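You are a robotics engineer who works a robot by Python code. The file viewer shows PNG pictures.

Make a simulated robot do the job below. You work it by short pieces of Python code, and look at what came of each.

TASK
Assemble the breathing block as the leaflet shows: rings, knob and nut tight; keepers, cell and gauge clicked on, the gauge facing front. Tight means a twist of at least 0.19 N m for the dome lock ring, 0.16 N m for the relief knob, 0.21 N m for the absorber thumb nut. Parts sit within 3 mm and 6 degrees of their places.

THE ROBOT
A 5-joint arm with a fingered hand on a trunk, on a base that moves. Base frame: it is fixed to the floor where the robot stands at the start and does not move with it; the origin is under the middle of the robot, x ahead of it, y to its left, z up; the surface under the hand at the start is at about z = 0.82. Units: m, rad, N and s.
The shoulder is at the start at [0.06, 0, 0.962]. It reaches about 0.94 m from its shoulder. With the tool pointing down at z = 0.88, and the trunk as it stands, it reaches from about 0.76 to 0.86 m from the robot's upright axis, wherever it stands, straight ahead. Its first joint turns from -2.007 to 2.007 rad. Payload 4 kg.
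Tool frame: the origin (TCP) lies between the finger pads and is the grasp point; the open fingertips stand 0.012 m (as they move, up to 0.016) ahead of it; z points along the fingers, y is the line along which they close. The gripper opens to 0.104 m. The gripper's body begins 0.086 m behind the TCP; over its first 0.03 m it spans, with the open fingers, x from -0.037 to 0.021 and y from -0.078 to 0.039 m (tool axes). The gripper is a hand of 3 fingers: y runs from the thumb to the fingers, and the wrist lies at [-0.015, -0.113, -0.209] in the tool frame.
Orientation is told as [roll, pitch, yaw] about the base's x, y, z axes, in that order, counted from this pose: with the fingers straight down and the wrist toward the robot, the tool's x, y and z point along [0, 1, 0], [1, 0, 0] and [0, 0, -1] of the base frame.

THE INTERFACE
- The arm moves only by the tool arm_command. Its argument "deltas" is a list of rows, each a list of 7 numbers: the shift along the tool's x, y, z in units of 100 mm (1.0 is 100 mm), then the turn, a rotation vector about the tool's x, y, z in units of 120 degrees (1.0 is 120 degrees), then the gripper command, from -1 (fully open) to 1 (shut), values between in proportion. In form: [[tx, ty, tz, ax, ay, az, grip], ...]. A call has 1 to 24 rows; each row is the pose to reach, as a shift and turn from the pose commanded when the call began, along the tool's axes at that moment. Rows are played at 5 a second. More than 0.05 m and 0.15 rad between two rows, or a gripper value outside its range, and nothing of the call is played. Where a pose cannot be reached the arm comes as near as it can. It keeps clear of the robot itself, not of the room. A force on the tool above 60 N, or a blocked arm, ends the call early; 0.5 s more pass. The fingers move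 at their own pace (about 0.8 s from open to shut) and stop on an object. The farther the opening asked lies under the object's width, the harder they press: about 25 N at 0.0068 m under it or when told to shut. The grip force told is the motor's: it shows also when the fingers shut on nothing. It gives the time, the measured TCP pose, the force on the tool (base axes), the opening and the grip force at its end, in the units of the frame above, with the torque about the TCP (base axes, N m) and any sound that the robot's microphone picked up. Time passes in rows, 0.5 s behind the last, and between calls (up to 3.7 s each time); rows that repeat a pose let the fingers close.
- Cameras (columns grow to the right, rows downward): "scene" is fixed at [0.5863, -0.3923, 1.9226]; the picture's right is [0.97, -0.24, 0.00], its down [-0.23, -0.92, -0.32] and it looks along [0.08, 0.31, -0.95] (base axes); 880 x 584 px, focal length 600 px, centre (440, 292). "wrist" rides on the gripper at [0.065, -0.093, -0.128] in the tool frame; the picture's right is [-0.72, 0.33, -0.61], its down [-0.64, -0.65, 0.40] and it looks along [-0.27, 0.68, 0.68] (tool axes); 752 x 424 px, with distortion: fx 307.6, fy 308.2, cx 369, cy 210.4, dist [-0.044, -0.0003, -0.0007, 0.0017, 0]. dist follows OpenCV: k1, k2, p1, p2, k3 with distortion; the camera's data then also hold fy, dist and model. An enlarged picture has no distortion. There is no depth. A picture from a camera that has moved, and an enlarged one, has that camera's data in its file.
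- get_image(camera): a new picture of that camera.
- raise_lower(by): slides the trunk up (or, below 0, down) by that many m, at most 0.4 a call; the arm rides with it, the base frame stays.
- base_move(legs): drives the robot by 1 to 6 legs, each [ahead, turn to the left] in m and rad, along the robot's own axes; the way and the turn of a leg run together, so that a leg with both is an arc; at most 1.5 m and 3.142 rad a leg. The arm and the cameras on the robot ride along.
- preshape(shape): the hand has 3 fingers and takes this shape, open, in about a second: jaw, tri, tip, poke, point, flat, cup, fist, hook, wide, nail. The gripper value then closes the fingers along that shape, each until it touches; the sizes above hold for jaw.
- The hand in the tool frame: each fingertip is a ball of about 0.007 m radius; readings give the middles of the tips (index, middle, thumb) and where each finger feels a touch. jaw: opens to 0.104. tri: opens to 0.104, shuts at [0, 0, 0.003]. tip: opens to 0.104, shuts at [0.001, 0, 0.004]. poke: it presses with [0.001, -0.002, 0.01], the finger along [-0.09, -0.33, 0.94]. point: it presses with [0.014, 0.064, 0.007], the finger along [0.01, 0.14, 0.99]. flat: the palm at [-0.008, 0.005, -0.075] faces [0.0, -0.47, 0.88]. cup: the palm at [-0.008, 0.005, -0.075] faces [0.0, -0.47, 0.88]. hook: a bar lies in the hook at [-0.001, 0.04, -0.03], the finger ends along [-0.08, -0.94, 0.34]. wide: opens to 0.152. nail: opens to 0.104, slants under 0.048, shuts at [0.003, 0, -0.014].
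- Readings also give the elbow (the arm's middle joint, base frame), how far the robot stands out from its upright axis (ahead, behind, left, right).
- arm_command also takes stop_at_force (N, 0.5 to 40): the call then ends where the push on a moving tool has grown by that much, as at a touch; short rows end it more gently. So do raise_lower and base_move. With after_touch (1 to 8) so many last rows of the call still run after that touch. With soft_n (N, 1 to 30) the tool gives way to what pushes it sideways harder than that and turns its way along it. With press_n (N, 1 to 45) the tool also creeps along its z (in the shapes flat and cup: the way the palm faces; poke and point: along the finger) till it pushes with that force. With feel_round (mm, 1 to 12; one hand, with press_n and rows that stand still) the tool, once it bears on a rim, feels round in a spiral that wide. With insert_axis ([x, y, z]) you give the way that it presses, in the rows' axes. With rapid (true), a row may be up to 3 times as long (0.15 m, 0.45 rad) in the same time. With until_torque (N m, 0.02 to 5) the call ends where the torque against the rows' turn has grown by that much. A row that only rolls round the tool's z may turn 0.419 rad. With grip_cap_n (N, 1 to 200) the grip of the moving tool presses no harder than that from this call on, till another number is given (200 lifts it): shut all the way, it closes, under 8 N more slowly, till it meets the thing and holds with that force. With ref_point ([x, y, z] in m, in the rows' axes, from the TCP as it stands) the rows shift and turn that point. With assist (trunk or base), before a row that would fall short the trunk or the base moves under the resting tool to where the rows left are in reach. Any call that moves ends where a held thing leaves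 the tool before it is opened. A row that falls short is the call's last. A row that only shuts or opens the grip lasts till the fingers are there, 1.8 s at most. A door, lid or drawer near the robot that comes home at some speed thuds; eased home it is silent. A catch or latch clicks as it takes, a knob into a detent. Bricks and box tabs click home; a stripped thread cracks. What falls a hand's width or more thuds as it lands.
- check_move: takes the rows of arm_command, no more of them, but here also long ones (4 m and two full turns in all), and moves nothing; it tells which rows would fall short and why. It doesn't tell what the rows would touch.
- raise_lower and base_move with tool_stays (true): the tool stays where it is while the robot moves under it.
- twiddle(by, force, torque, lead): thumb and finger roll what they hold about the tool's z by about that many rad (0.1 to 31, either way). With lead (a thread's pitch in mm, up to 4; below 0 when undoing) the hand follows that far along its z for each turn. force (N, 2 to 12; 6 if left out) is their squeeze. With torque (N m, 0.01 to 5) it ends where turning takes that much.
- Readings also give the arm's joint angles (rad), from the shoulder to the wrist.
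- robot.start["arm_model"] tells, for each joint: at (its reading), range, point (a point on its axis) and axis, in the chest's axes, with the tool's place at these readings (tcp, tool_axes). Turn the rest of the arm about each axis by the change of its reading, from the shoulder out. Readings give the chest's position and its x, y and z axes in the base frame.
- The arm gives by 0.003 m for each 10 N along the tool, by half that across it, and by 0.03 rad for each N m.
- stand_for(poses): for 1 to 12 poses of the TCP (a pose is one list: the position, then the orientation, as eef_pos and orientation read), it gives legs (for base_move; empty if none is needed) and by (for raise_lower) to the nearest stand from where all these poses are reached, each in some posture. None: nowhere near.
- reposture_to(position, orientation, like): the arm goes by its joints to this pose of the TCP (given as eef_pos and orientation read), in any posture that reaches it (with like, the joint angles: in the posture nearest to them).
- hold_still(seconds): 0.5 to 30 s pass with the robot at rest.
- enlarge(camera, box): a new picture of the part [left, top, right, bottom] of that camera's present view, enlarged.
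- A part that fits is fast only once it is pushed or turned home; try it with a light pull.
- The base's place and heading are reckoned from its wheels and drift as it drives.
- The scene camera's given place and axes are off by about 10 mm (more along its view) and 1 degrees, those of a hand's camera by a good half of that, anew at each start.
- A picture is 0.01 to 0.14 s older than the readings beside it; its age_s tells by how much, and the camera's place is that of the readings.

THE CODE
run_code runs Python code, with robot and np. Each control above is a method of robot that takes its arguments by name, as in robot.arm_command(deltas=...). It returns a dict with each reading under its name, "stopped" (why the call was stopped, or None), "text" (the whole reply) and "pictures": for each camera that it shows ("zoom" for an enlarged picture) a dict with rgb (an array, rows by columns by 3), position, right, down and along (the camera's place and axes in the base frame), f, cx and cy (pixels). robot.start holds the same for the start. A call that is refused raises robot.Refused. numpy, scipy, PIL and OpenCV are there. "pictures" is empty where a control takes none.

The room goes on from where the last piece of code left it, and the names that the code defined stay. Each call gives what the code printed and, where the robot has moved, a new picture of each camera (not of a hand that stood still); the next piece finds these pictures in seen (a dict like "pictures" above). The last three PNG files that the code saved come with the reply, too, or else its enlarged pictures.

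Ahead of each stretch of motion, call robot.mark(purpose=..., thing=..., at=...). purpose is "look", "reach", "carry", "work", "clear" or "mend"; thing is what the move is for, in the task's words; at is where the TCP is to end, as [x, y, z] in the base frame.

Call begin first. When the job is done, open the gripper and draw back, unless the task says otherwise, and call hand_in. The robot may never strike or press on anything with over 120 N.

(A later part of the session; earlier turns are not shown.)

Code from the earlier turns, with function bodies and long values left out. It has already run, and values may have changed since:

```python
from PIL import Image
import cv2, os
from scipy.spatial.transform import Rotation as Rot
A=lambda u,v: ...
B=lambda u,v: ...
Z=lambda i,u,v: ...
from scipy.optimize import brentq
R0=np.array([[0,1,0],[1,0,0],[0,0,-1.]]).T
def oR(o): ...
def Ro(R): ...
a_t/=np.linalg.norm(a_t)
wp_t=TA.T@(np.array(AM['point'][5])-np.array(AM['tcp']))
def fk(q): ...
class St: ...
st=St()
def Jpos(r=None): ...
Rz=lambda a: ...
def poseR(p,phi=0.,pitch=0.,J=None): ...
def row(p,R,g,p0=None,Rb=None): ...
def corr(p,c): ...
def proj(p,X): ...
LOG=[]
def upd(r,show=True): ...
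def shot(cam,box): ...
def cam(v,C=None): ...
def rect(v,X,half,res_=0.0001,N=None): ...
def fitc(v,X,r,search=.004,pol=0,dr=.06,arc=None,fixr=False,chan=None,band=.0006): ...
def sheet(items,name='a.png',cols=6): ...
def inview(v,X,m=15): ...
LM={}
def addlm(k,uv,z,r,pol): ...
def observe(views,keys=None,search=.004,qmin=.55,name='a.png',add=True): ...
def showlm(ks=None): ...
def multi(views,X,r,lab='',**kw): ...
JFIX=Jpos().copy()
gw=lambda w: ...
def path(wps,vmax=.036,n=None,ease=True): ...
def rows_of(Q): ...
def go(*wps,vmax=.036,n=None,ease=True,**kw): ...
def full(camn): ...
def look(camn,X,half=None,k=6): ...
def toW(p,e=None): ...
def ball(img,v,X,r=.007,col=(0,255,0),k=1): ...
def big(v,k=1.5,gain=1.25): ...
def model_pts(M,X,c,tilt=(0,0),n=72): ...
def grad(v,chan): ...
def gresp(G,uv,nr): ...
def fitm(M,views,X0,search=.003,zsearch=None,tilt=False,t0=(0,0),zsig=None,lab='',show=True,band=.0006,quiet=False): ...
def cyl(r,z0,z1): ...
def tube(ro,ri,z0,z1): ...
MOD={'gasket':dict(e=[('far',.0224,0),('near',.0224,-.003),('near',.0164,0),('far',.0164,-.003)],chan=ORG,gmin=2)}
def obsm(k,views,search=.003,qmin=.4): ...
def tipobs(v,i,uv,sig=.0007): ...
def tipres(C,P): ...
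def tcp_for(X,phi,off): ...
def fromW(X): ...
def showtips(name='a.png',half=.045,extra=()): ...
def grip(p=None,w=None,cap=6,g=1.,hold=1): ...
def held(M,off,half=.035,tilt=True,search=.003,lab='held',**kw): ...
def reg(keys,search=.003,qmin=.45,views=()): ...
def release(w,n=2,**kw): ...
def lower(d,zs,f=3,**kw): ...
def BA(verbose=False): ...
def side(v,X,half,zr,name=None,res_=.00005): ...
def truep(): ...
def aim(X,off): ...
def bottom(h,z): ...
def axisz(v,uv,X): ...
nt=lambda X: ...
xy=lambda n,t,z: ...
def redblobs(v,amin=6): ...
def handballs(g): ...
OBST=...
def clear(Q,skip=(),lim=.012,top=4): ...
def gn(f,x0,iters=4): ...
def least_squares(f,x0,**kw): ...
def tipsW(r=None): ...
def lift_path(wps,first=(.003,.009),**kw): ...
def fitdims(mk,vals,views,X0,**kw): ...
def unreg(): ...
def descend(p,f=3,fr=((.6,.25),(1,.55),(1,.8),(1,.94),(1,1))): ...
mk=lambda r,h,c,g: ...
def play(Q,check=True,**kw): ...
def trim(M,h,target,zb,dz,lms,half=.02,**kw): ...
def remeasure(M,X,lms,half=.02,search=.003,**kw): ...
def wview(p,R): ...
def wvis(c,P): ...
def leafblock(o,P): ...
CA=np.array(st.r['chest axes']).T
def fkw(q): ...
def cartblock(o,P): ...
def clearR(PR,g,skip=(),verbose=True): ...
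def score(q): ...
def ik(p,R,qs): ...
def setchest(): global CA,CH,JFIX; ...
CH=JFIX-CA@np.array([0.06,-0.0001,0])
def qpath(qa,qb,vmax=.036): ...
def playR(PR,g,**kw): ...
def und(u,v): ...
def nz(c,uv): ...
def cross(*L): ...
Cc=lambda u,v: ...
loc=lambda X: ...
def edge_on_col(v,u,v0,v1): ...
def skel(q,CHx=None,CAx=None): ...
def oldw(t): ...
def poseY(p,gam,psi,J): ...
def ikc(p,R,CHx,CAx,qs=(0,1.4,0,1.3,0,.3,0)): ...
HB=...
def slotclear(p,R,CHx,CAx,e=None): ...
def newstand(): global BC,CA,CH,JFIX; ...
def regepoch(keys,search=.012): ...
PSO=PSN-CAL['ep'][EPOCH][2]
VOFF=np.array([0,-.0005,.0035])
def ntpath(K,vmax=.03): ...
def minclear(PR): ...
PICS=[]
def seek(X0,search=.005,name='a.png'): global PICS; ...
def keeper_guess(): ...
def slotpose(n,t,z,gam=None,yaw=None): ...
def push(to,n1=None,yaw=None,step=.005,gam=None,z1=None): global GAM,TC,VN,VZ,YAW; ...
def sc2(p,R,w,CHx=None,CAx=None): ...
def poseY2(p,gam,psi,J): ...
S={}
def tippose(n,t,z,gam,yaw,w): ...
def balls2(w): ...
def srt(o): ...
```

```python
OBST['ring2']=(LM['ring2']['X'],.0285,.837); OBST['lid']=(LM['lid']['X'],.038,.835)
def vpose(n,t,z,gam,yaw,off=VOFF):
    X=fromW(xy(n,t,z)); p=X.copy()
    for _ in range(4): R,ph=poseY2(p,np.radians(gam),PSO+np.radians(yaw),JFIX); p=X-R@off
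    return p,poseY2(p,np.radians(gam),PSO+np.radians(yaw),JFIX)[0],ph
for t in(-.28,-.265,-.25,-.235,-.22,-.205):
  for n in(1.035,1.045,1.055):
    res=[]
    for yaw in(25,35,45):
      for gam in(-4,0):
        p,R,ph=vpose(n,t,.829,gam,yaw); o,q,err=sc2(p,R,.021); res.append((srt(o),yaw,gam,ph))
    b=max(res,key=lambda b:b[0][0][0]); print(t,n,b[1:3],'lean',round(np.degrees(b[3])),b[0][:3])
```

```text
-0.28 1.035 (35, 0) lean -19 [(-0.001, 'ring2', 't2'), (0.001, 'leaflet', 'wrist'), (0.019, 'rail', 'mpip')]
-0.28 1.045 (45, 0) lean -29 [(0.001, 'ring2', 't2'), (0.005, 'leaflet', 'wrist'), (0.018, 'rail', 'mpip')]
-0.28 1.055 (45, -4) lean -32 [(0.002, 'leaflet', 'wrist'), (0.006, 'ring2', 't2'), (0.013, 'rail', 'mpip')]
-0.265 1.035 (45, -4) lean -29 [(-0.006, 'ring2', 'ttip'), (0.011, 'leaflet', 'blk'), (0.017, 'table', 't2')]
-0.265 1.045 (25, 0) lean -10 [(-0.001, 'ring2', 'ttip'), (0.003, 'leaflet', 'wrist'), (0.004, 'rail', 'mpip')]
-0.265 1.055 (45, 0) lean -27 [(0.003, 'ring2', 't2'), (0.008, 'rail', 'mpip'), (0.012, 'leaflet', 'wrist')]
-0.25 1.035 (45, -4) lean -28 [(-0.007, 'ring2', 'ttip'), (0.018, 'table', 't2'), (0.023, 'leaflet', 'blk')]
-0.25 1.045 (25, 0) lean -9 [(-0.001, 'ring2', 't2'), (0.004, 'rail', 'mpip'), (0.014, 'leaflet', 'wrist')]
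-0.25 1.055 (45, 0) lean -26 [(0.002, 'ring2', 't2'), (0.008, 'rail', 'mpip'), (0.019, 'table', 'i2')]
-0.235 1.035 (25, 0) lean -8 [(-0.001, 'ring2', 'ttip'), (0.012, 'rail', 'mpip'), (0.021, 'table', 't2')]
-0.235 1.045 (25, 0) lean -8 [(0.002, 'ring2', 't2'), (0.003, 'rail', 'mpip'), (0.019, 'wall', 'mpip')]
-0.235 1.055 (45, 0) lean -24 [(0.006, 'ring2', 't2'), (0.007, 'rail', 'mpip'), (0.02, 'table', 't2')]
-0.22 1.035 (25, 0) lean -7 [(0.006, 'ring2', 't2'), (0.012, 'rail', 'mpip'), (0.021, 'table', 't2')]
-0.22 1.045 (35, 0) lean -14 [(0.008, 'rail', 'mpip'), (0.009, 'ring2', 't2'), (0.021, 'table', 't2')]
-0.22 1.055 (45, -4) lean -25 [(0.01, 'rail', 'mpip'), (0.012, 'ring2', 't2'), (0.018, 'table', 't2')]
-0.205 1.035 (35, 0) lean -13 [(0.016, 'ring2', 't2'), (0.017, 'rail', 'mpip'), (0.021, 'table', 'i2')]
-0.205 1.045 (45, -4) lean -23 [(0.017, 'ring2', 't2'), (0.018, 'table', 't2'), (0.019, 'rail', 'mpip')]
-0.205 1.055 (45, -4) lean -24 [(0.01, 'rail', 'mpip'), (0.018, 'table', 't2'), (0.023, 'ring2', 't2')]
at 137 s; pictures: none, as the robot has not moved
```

```python
def kpath(K,steps):
    out=[]
    for a,b,n in zip(K,K[1:],steps):
        for i in range(n): out.append(np.array(a)+(np.array(b)-np.array(a))*(i+1)/n)
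    return out
def evalK(KK,keeper=None,verbose=True):
    out={}; PR=[]
    for k in KK:
        p,R,_=tippose(*k); PR.append((p,R)); o,q,err=sc2(p,R,k[5])
        if keeper is not None:
            for nm,c,rad in balls2(k[5]):
                X=toW(p+R@np.array(c))[0]; d=np.hypot(max(0,np.hypot(*(X-keeper)[:2])-.0064),max(0,X[2]-.832))-rad
                if d<o.get('keeper',(9,))[0]: o['keeper']=(round(d,3),nm)
        if verbose: print(np.round(k,3),srt(o)[:3])
    return PR
Xk=xy(1.056,-.3335,.832)
T0=nt(toW(st.p+st.R@np.array(balls2(0)[0][1]))[0]); print(T0)
K=[(*T0,21,18,0),(1.040,-.344,.845,21.5,14,0),(1.046,-.351,.856,26,-15,.04),(1.057,-.354,.848,31,-45,.104)]
KK=kpath(K,[2,5,5]); PR=evalK(KK,Xk)
print([round(np.linalg.norm(Rot.from_matrix(a[1]@b[1].T).as_rotvec()),3) for a,b in zip([(st.p,st.R)]+PR,PR)])
```

```text
[ 1.0428 -0.3414  0.8308]
[ 1.041 -0.343  0.838 21.25  16.     0.   ] [(0.001, 'wall', 'mcp2'), (0.003, 'rail', 'mpip'), (np.float64(0.005), 'keeper', 'itip')]
[ 1.04  -0.344  0.845 21.5   14.     0.   ] [(0.002, 'wall', 'mcp2'), (0.008, 'rail', 'mpip'), (np.float64(0.011), 'keeper', 'itip')]
[ 1.041 -0.345  0.847 22.4    8.2    0.008] [(0.004, 'wall', 'back'), (0.005, 'rail', 'mpip'), (np.float64(0.013), 'keeper', 'itip')]
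[ 1.042 -0.347  0.849 23.3    2.4    0.016] [(0.004, 'wall', 'back'), (0.009, 'rail', 'mpip'), (np.float64(0.014), 'keeper', 'itip')]
[ 1.044 -0.348  0.852 24.2   -3.4    0.024] [(0.006, 'wall', 'back'), (0.013, 'rail', 'mpip'), (np.float64(0.016), 'keeper', 'itip')]
[ 1.045 -0.35   0.854 25.1   -9.2    0.032] [(0.009, 'wall', 'back'), (0.016, 'rail', 'i3'), (np.float64(0.018), 'keeper', 'itip')]
[  1.046  -0.351   0.856  26.    -15.      0.04 ] [(0.012, 'wall', 'mcp'), (0.019, 'leaflet', 'wrist'), (0.019, 'rail', 'i3')]
[  1.048  -0.352   0.854  27.    -21.      0.053] [(0.016, 'wall', 'mcp'), (0.017, 'leaflet', 'wrist'), (np.float64(0.019), 'keeper', 'itip')]
[  1.05   -0.352   0.853  28.    -27.      0.066] [(0.016, 'leaflet', 'wrist'), (np.float64(0.018), 'keeper', 'itip'), (0.019, 'rail', 'i3')]
[  1.053  -0.353   0.851  29.    -33.      0.078] [(0.013, 'leaflet', 'blk'), (np.float64(0.016), 'keeper', 'itip'), (0.019, 'rail', 'i2')]
[  1.055  -0.353   0.85   30.    -39.      0.091] [(0.011, 'leaflet', 'blk'), (np.float64(0.015), 'keeper', 'itip'), (0.018, 'rail', 'i2')]
[  1.057  -0.354   0.848  31.    -45.      0.104] [(0.009, 'leaflet', 'blk'), (np.float64(0.014), 'keeper', 'itip'), (0.018, 'rail', 'i2')]
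[np.float64(0.041), np.float64(0.041), np.float64(0.119), np.float64(0.117), np.float64(0.115), np.float64(0.114), np.float64(0.113), np.float64(0.116), np.float64(0.115), np.float64(0.115), np.float64(0.114), np.float64(0.113)]
at 137 s; pictures: none, as the robot has not moved
```

```python
K=[(*T0,21,18,0),(1.038,-.344,.845,21.3,14,0),(1.044,-.351,.856,26,-15,.04),(1.056,-.354,.845,31.3,-45,.104)]
KK=kpath(K,[2,5,5]); PR=evalK(KK,Xk,False)
robot.mark(purpose='mend',thing='second red keeper',at=[float(x) for x in PR[-1][0]])
r=playR(PR,[gw(k[5]) for k in KK],stop_at_force=3)
print(r['stopped'],r.get('touch'),r['fingertips'])
def seek2(X0,search=.005,half=.03):
    global PICS; PICS=[]
    v=look('wrist',X0,half=half); m=fitm(MOD['keeper'],[v],np.r_[X0[:2],.832],search=search,tilt=True,lab='k2',quiet=True)
    T=tipsW(); Tm=toW(st.pm+st.Rm@np.array(balls2(.104)[0][1]))[0]; print('tip',nt(T[0]),nt(Tm),'keeper',nt(m['X']),'rel mm',np.round((nt(m['X'])-nt(Tm))*1e3,1),'tilt',np.round(np.degrees(m['t']),1),'q',m['q'])
    a=big(v,1); ball(a,v,Tm); Image.fromarray(np.hstack([cv2.resize(a,(714,400)),PICS[0][1]])).save('a.png'); return m
m=seek2(Xk)
```

```text
t 140.1 p [1.0648, 0.1206, 0.8786] o [0.142, 0.549, -0.365] F [0.1, 0.9, -0.1] T [0.03, -0.01, 0.02] gap 0.0916 gf 0.0 stop None {"joints allow a turn about the tool's z of": [0.0, 0.0]}
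None None [[-0.0006, 0.0575, 0.0017], [-0.0092, -0.0033, -0.0477], [0.0007, -0.0592, 0.0018]]
tip [ 1.0564 -0.3567  0.8471] [ 1.057  -0.3552  0.845 ] keeper [ 1.0567 -0.3323  0.832 ] rel mm [ -0.2  22.9 -13. ] tilt [ 2.  -2.8] q [np.float64(0.7913669064748201)]
at 140 s; pictures: scene, wrist, a.png
```

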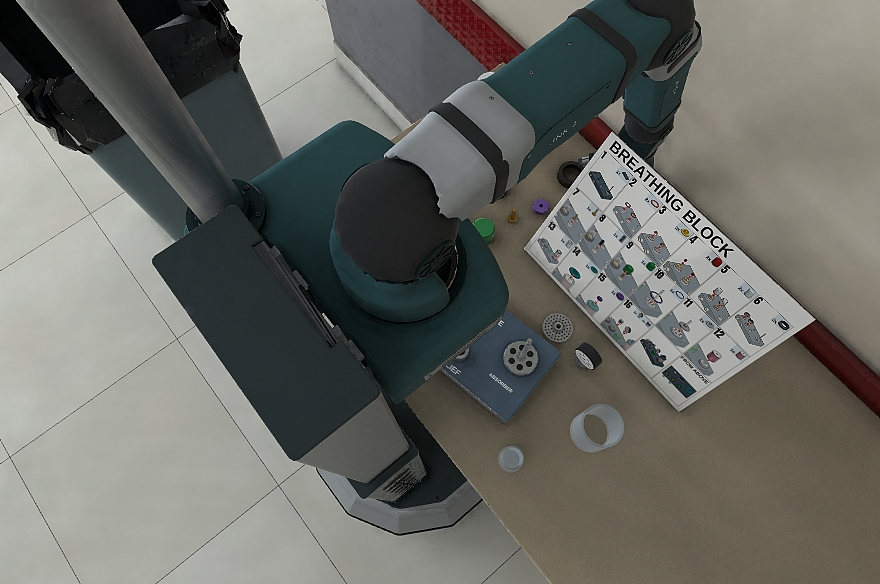

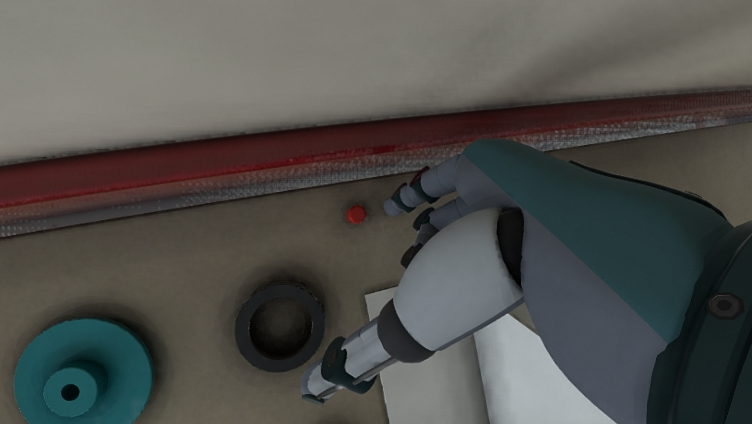

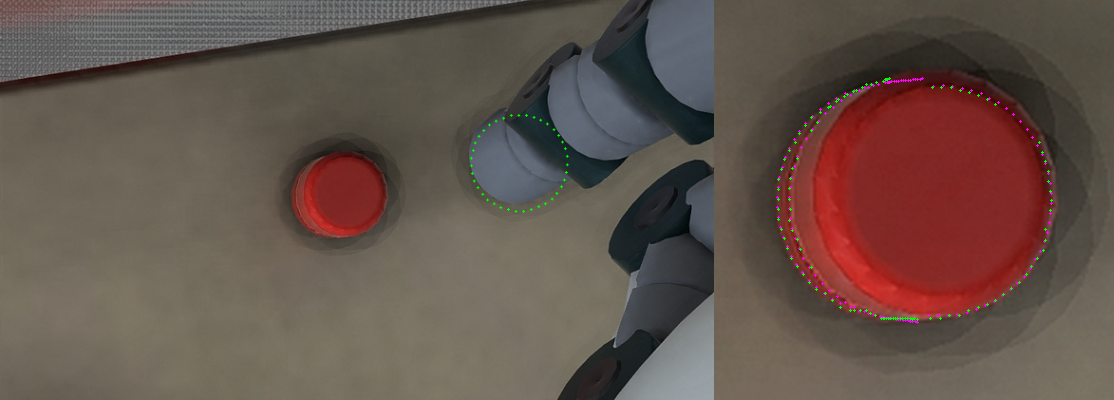

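```python
IOFF=np.array(balls2(.104)[0][1])
def tipnow(): return nt(toW(st.pm+st.Rm@IOFF)[0])
def tipcmd(): return nt(toW(st.p+st.R@IOFF)[0])
GOAL=np.array([1.040,-.21]); SG=[31.3,-45.]
def sweep(m,L,z=.8283,gam=None,yaw=None,pre=()):
    k=nt(m['X'])[:2]; d=GOAL-k; d/=np.linalg.norm(d); b=(tipnow()-tipcmd())[:2]*.7+[.0004,-.0003]
    a=k-d*.0134-b; g1=SG[0] if gam is None else gam; y1=SG[1] if yaw is None else yaw
    N=int(np.ceil(L/.005)); KK=[np.r_[a+d*s,zz,*SG,.104] for s,zz in pre]+[np.r_[a+d*L*i/N,z,SG[0]+(g1-SG[0])*i/N,SG[1]+(y1-SG[1])*i/N,.104] for i in range(1,N+1)]
    PR=evalK(KK,None,False); print('min',min(srt(sc2(p,R,.104)[0])[0] for p,R in PR))
    r=playR(PR,-1.,stop_at_force=2.5); SG[:]=[g1,y1]
    if r['stopped']: print('STOP',r.get('touch')); st.R=fkw(ik(st.p,st.Rm,st.r['joint angles']))[1]
    m=seek2(xy(*(tipnow()[:2]+d*.0134),.832),search=.007); return m,r
robot.mark(purpose='work',thing='second red keeper (slide it out from behind the leaflet)',at=[float(x) for x in tippose(1.042,-.223,.8283,31,-45,.104)[0]])
m,r=sweep(m,.022,pre=[(-.007,.840),(-.005,.835),(-.003,.831),(-.001,.8288)])
```

```text
Traceback (most recent call last):
  File "code91", line 14, in <module>
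    robot.mark(purpose='work',thing='second red keeper (slide it out from behind the leaflet)',at=[float(x) for x in tippose(1.042,-.223,.8283,31,-45,.104)[0]])
                                                                                                                     ~~~~~~~^^^^^^^^^^^^^^^^^^^^^^^^^^^^^^^
  File "code86", line 13, in tippose
    for _ in range(5): R,ph=poseY2(p,np.radians(gam),PSO+np.radians(yaw),JFIX); p=X-R@off
                            ~~~~~~^^^^^^^^^^^^^^^^^^^^^^^^^^^^^^^^^^^^^^^^^^^^
  File "code85", line 26, in poseY2
    ph=brentq(f,-1.3,1.3); return RR(ph),ph
ValueError: f(a) and f(b) must have different signs
at 140 s; pictures: none, as the robot has not moved
```

```python
robot.mark(purpose='work',thing='second red keeper (slide it out from behind the leaflet)',at=[float(x) for x in tippose(1.042,-.223,.8283,22,0,.104)[0]])
m,r=sweep(m,.022,yaw=-42.5,pre=[(-.007,.840),(-.005,.835),(-.003,.831),(-.001,.8288)])
```

```text
min (0.004, 'leaflet', 'wrist')
t 143.4 p [1.0481, 0.147, 0.8619] o [0.142, 0.55, -0.322] F [-0.2, 0.4, -0.5] T [0.0, -0.02, 0.02] gap 0.0916 gf 0.1 stop None {"joints allow a turn about the tool's z of": [0.0, 0.0]}
tip [ 1.0534 -0.3243  0.8303] [ 1.0538 -0.3228  0.8283] keeper [ 1.0535 -0.309   0.832 ] rel mm [-0.3 13.7  3.7] tilt [-1.7 -1.8] q [np.float64(0.7913669064748201)]
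at 144 s; pictures: scene, wrist, a.png
```

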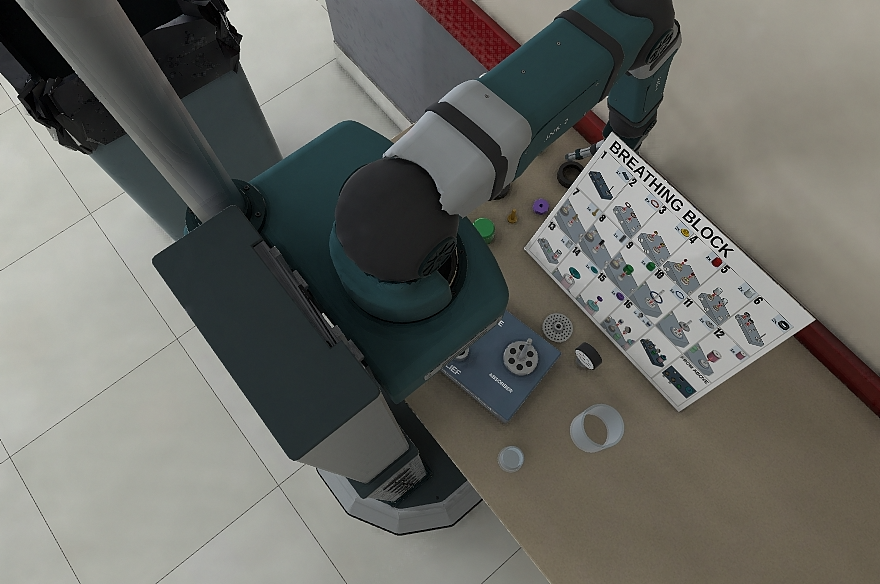

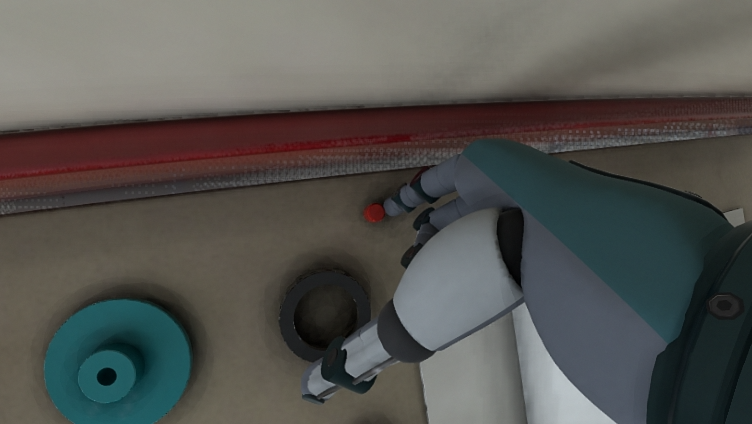

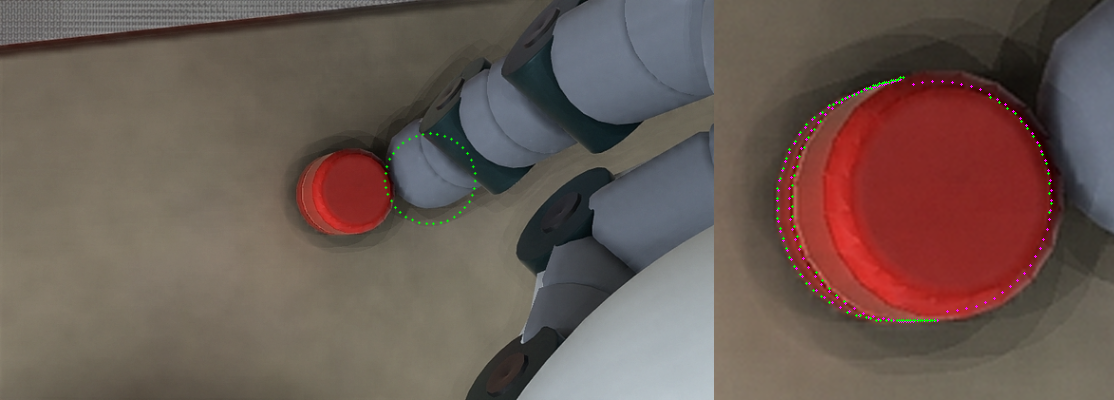

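```python
def sweep(m,L,z=.8283,gam=None,yaw=None,pre=(),bn=.0017):
    k=nt(m['X'])[:2]; d=GOAL-k; d/=np.linalg.norm(d); b=(tipnow()-tipcmd())[:2]*.7+[bn,-.0003]
    a=k-d*.0134-b; g1=SG[0] if gam is None else gam; y1=SG[1] if yaw is None else yaw
    N=int(np.ceil(L/.005)); KK=[np.r_[a+d*L*i/N,z,SG[0]+(g1-SG[0])*i/N,SG[1]+(y1-SG[1])*i/N,.104] for i in range(1,N+1)]
    PR=evalK(KK,None,False); print('min',min(srt(sc2(p,R,.104)[0])[0] for p,R in PR))
    r=playR(PR,-1.,stop_at_force=2.5); SG[:]=[g1,y1]
    if r['stopped']: print('STOP',r.get('touch')); st.R=fkw(ik(st.p,st.Rm,st.r['joint angles']))[1]
    m=seek2(xy(*(tipnow()[:2]+d*.0134),.832),search=.007); return m,r
m,r=sweep(m,.032,yaw=-36,gam=30.5)
```

```text
min (0.002, 'leaflet', 'wrist')
t 147.7 p [1.0315, 0.169, 0.8609] o [0.143, 0.537, -0.207] F [0.7, 0.2, 0.7] T [0.02, 0.01, 0.01] gap 0.0916 gf 0.0 stop None {"joints allow a turn about the tool's z of": [0.0, 0.0]}
tip [ 1.051  -0.2934  0.83  ] [ 1.0513 -0.2919  0.8279] keeper [ 1.0489 -0.2797  0.832 ] rel mm [-2.4 12.2  4.1] tilt [-1.6 -1.9] q [np.float64(0.7553956834532374)]
at 148 s; pictures: scene, wrist, a.png
```

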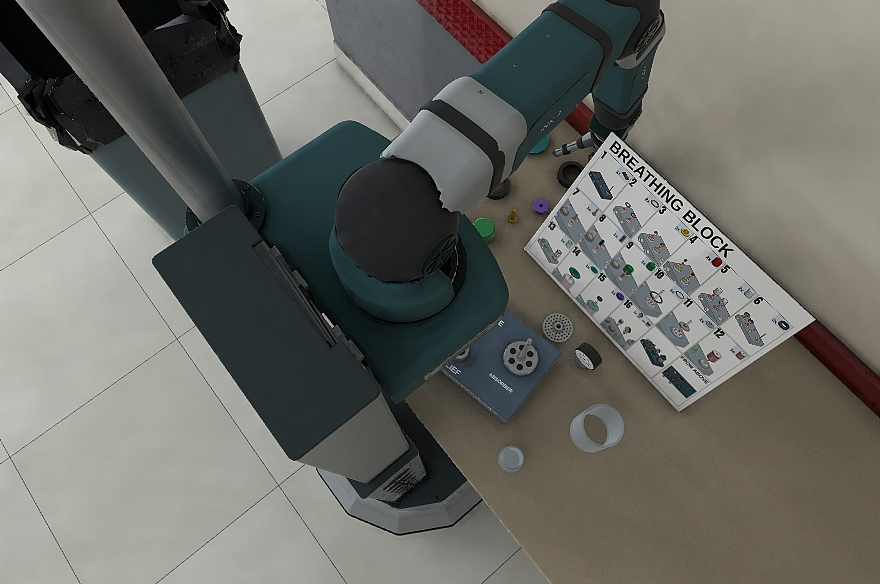

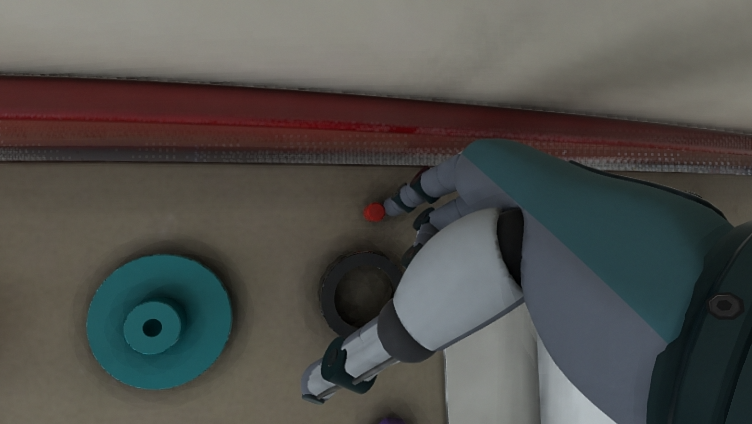

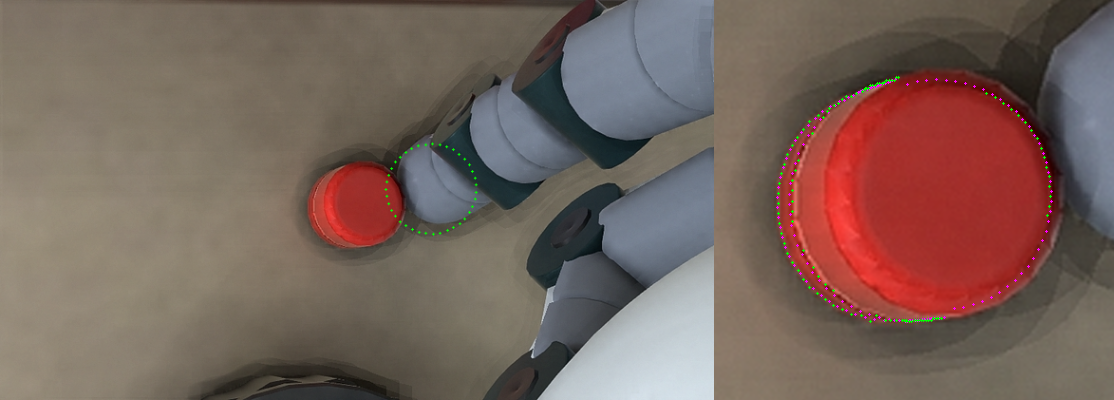

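```python
m,r=sweep(m,.036,yaw=-22,gam=29,bn=.0008,z=.8286)
rel=nt(m['X'])-tipnow()
if not r['stopped'] and m['q'][0]>.5 and abs(rel[0]+.002)<.005 and nt(m['X'])[0]>1.036:
    m,r=sweep(m,max(.01,-.208-nt(m['X'])[1]),yaw=0,gam=22,bn=.0008,z=.8286)
```

```text
min (0.007, 'leaflet', 'wrist')
t 152.2 p [1.0112, 0.1875, 0.8602] o [0.123, 0.508, 0.036] F [0.4, -0.4, -0.5] T [0.01, -0.01, 0.0] gap 0.0916 gf 0.1 stop None {"joints allow a turn about the tool's z of": [0.0, 0.0]}
tip [ 1.0466 -0.2584  0.8307] [ 1.0466 -0.2569  0.8286] keeper [ 1.0369 -0.2481  0.832 ] rel mm [-9.7  8.8  3.4] tilt [ 0.6 -0.2] q [np.float64(0.7410071942446043)]
at 153 s; pictures: scene, wrist, a.png
```

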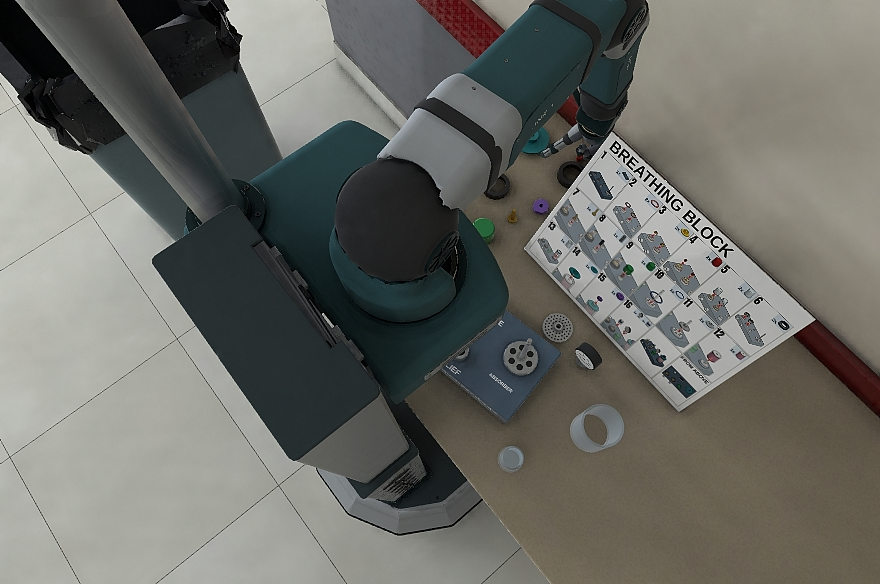

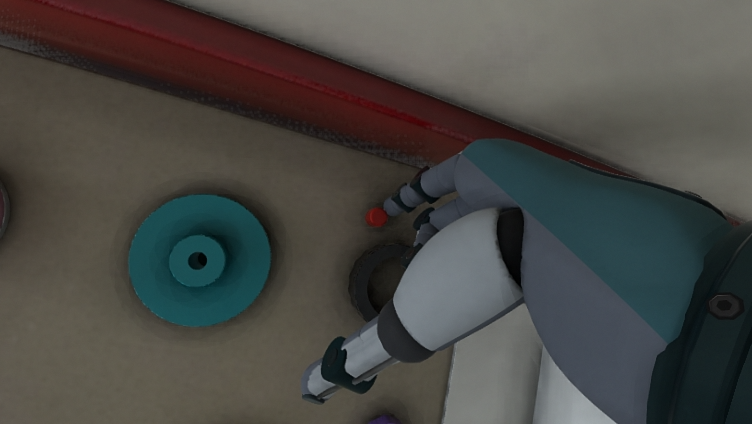

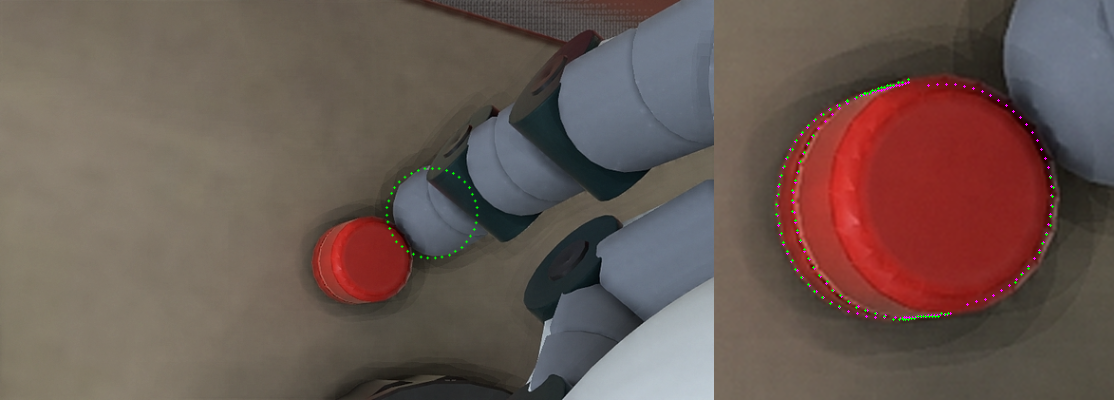

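```python
k=nt(m['X'])[:2]; b=(tipnow()-tipcmd())[:2]*.7+[.0006,-.0003]; print(b)
P=[k+[.0068,-.0128],k+[.003,-.0148],k+[-.0002,-.0148]]+[k+[-.0004+.001*i/6,-.0134+.031*i/6] for i in range(1,7)]
KK=[np.r_[p-b,.8286,29,-22+4*max(0,i-2)/6,.104] for i,p in enumerate(P)]
PR=evalK(KK,None,False); print('min',min(srt(sc2(p,R,.104)[0])[0] for p,R in PR))
r=playR(PR,-1.,stop_at_force=2.5); SG[:]=[29,-18]
m=seek2(xy(*(tipnow()[:2]+[0,.013]),.832),search=.009)
```

```text
[ 0.0023 -0.001 ]
min (0.006, 'ring2', 'itip')
t 156.9 p [0.9916, 0.2053, 0.8609] o [0.113, 0.511, 0.103] F [-0.3, 0.2, 0.5] T [0.03, 0.01, 0.0] gap 0.0916 gf 0.1 stop None {"joints allow a turn about the tool's z of": [0.0, 0.0]}
tip [ 1.037  -0.231   0.8312] [ 1.0369 -0.2295  0.8291] keeper [ 1.0353 -0.217   0.832 ] rel mm [-1.6 12.5  2.9] tilt [-1.9  0.6] q [np.float64(0.7553956834532374)]
at 157 s; pictures: scene, wrist, a.png
```

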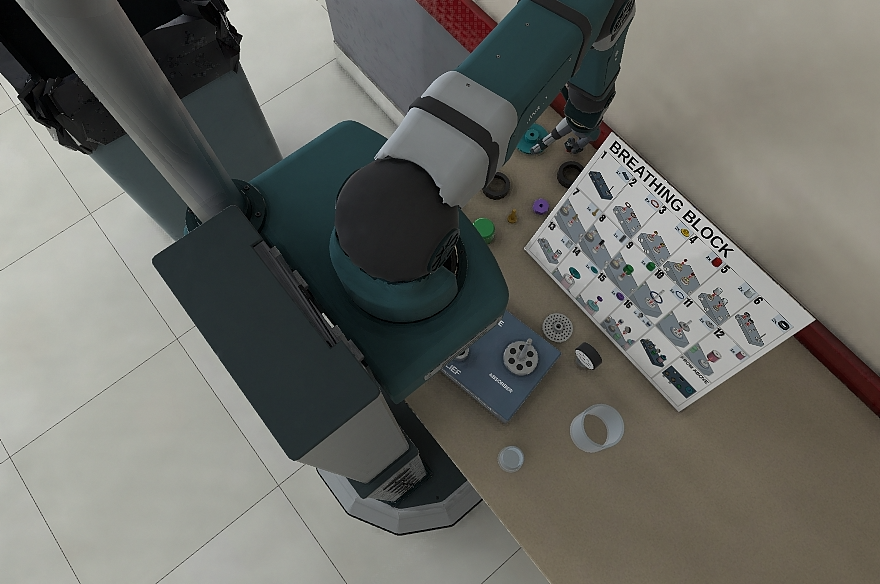

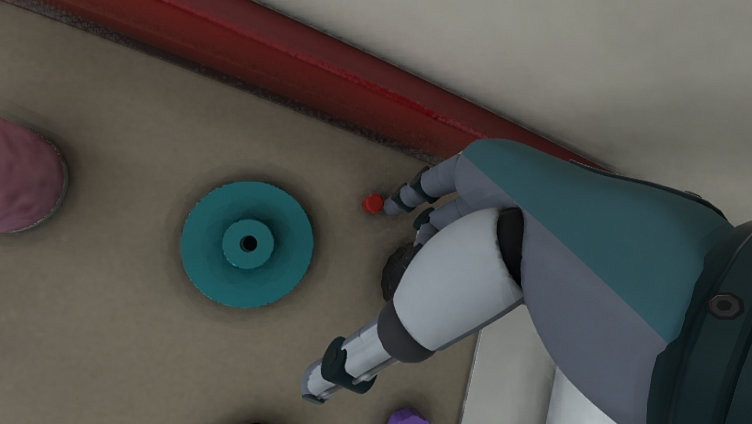

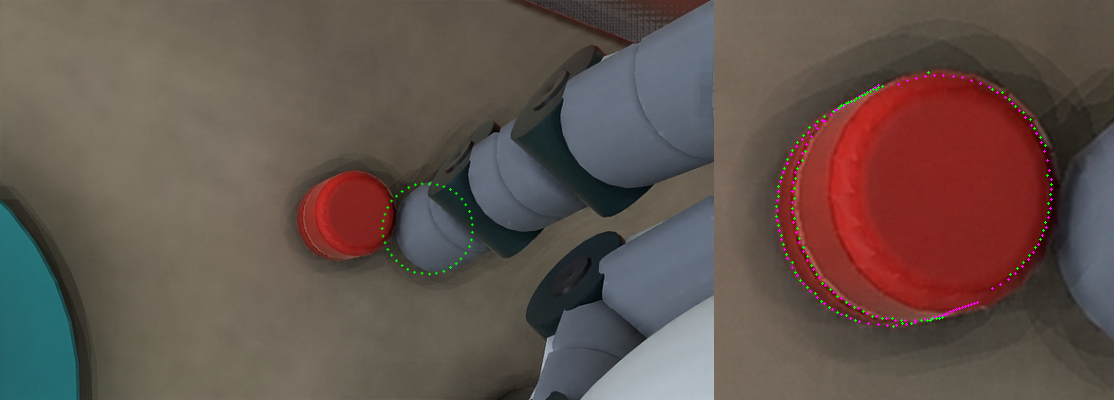

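```python
XK=m['X'].copy(); KOFF=np.array([0,-.0012,.0035]); PH=-10
pg=tcp_for(fromW(np.r_[XK[:2],.8285]),PH,KOFF); ph_=pg+[0,0,.02]; Rg=poseR(ph_,np.radians(PH),J=JFIX)
yw=np.degrees(np.arctan2(Rg[1,1],Rg[0,1])-PSO); print('yaw',yw, srt(sc2(pg,Rg,.021)[0])[:3])
Tend=nt(toW(ph_+Rg@np.array(balls2(.022)[0][1]))[0]); T0=tipcmd()
K=[(*T0,29,-18,.104),(T0[0]+.002,T0[1]-.002,.843,27.5,-13,.104),(1.044,-.218,.857,13,10,.058),(*Tend,0,yw,.022)]
KK=kpath(K,[2,4,4]); PR=evalK(KK,XK); PR[-1]=(ph_,Rg)
print([(round(np.linalg.norm(a[0]-b[0]),3),round(np.linalg.norm(Rot.from_matrix(a[1]@b[1].T).as_rotvec()),3)) for a,b in zip([(st.p,st.R)]+PR,PR)])
```

```text
yaw 30.02160615565115 [(0.008, 'ring2', 't2'), (0.013, 'rail', 'mpip'), (0.021, 'table', 't2')]
[  1.036  -0.23    0.836  28.25  -15.5     0.104] [(np.float64(0.001), 'keeper', 'itip'), (0.021, 'ring2', 'itip'), (0.028, 'table', 'i2')]
[  1.037  -0.231   0.843  27.5   -13.      0.104] [(np.float64(0.007), 'keeper', 'itip'), (0.022, 'ring2', 'itip'), (0.032, 'rail', 'i3')]
[ 1.039 -0.228  0.846 23.875 -7.25   0.092] [(np.float64(0.008), 'keeper', 'itip'), (0.026, 'ring2', 'itip'), (0.031, 'rail', 'i3')]
[ 1.041 -0.225  0.85  20.25  -1.5    0.081] [(np.float64(0.011), 'keeper', 'itip'), (0.03, 'ring2', 'itip'), (0.032, 'rail', 'i3')]
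[ 1.042 -0.221  0.853 16.625  4.25   0.07 ] [(np.float64(0.015), 'keeper', 'itip'), (0.031, 'rail', 'i2'), (0.035, 'ring2', 'itip')]
[ 1.044 -0.218  0.857 13.    10.     0.058] [(np.float64(0.018), 'keeper', 'itip'), (0.03, 'rail', 'i2'), (0.031, 'ring2', 'ttip')]
[ 1.046 -0.215  0.855  9.75  15.005  0.049] [(np.float64(0.016), 'keeper', 'itip'), (0.022, 'ring2', 'ttip'), (0.029, 'rail', 'i2')]
[ 1.047 -0.213  0.852  6.5   20.011  0.04 ] [(np.float64(0.014), 'keeper', 'itip'), (0.016, 'ring2', 'ttip'), (0.027, 'rail', 'i2')]
[ 1.049 -0.21   0.85   3.25  25.016  0.031] [(np.float64(0.013), 'keeper', 'itip'), (0.013, 'ring2', 'ttip'), (0.026, 'rail', 'mpip')]
[ 1.051 -0.208  0.848  0.    30.022  0.022] [(np.float64(0.012), 'keeper', 'ttip'), (0.016, 'ring2', 'ttip'), (0.024, 'rail', 'mpip')]
[(np.float64(0.007), np.float64(0.047)), (np.float64(0.007), np.float64(0.047)), (np.float64(0.005), np.float64(0.117)), (np.float64(0.006), np.float64(0.122)), (np.float64(0.006), np.float64(0.127)), (np.float64(0.007), np.float64(0.131)), (np.float64(0.008), np.float64(0.118)), (np.float64(0.008), np.float64(0.121)), (np.float64(0.008), np.float64(0.124)), (np.float64(0.008), np.float64(0.127))]
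at 157 s; pictures: none, as the robot has not moved
```

```python
robot.mark(purpose='reach',thing='second red keeper',at=[float(x) for x in pg])
r=playR(PR,[gw(k[5]) for k in KK]); st.phi=np.radians(PH)
PICS=[]; vs=[look('scene',XK),look('wrist',XK,half=.022)]
m=fitm(MOD['keeper'],vs[1:],XK,search=.004,tilt=True,lab='k2'); m2=fitm(MOD['keeper'],vs,m['X'],search=.002,tilt=True,lab='k2')
print(nt(m['X']),nt(m2['X']),r['fingertips'],(st.pm-st.p)*1e3); sheet(PICS,'b.png',3); showtips(extra=[m['X']])
```

```text
t 159.9 p [1.0342, 0.2238, 0.852] o [-0.178, 0.005, 0.948] F [-0.4, 0.2, -0.9] T [0.03, 0.02, -0.01] gap 0.0221 gf 0.0 stop None {"joints allow a turn about the tool's z of": [0.0, 0.0]}
k2 [1.0344 0.2163 0.832 ] tilt deg [-0.6  0.1] q [0.78]
k2 [1.0335 0.2161 0.8331] tilt deg [-0.5 -0.1] q [0.34 0.8 ]
[ 1.0339 -0.2187  0.832 ] [ 1.033  -0.2184  0.8331] [[0.0003, 0.0172, 0.0039], [-0.0088, -0.0035, -0.0466], [0.0002, -0.0197, 0.0034]] [0.5967 0.4633 0.0532]
at 160 s; pictures: scene, wrist, b.png, a.png
```

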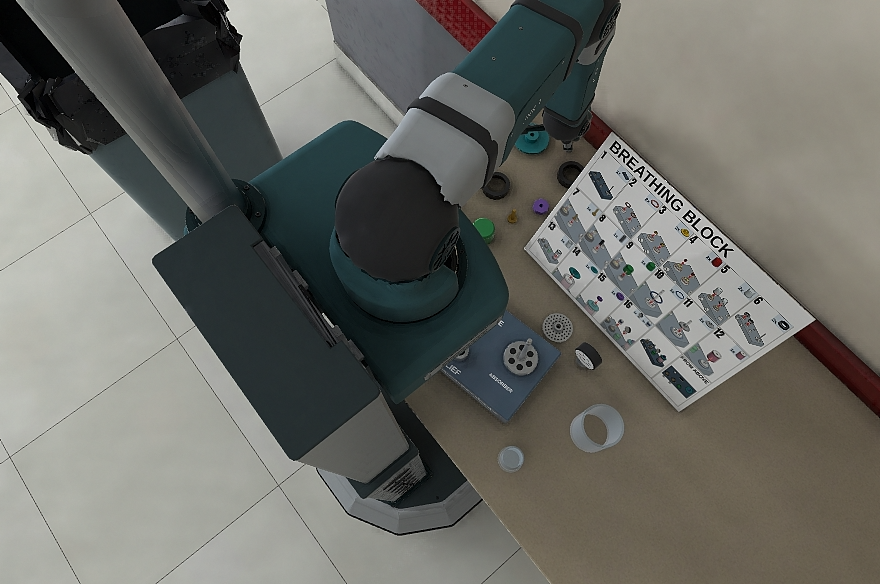

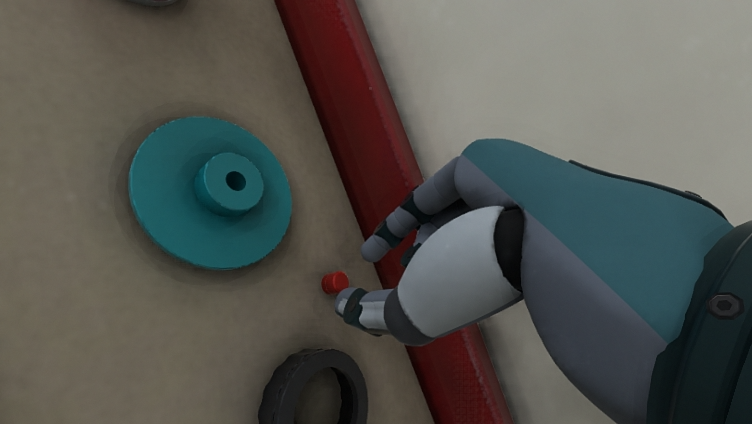

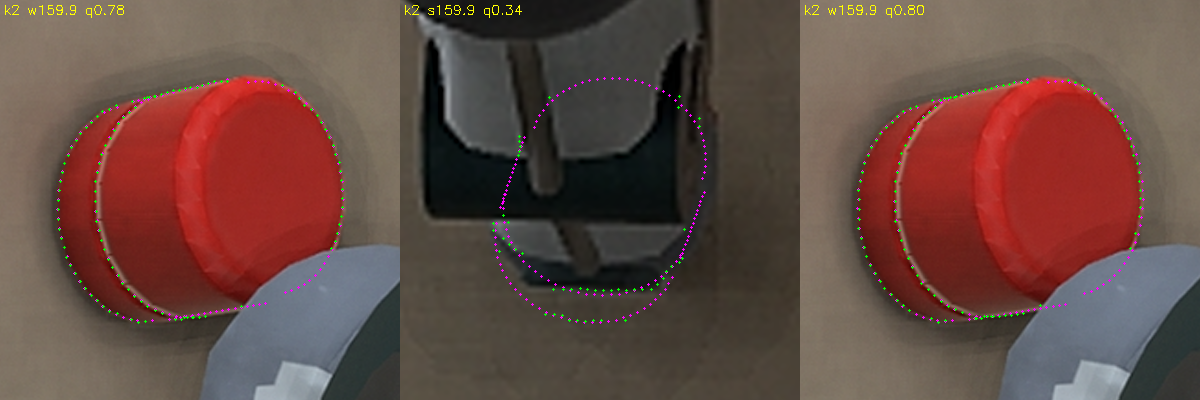

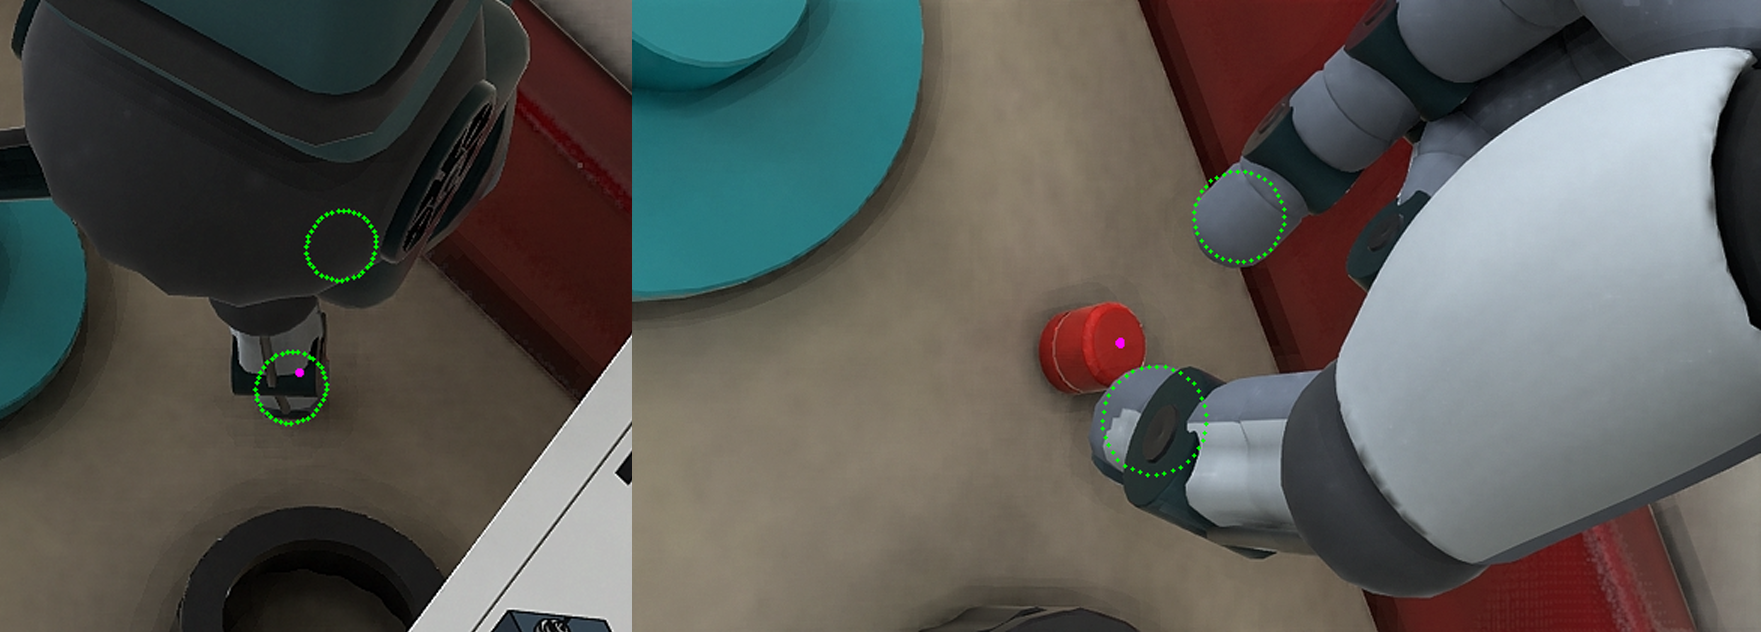

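```python
PICS=[]; reg(['lid','ring2','cart'])
m=fitm(MOD['keeper'],[look('wrist',XK,half=.022)],m['X'],search=.003,tilt=True,lab='k2'); XK=m['X'].copy(); print(nt(XK))
pg=aim(np.r_[XK[:2],.8292],KOFF); print(pg-st.p)
r=descend(pg); print(r['stopped'])
m=fitm(MOD['keeper'],[look('wrist',XK,half=.022)],m['X'],search=.003,tilt=True,lab='k2'); print('in tool mm',st.Rm.T@(fromW(m['X'])-st.pm)*1e3,r['fingertips'])
sheet(PICS,'b.png',5); showtips(extra=[m['X']])
```

```text
reg [ 0.8  3.   0.2  0.2  0.2 -0.4] [('lid', np.float64(0.02)), ('ring2', np.float64(0.01))]
  true-cmd mm [1.4 3.5 0.2]
k2 [1.0354 0.2192 0.832 ] tilt deg [0.3 0.5] q [0.78]
[ 1.036  -0.2164  0.832 ]
[-0.001  -0.0026 -0.0195]
t 161.3 p [1.0343, 0.2215, 0.8313] F [-0.2, 0.5, 1.3] T [0.01, 0.01, 0.0] gap 0.0235 gf 0.1 touch [[0.0031, 0.0194, 0.0123], None, None] {}
   read-cmd mm [ 1.7  0.8 -1.1]
None
k2 [1.034  0.2171 0.832 ] tilt deg [-0.9  0.4] q [0.91]
in tool mm [ 1.0002 -1.7386 -0.8838] [[-0.0005, 0.0179, 0.0034], [-0.009, -0.0042, -0.0467], [0.0002, -0.0197, 0.0034]]
at 161 s; pictures: scene, wrist, b.png, a.png
```

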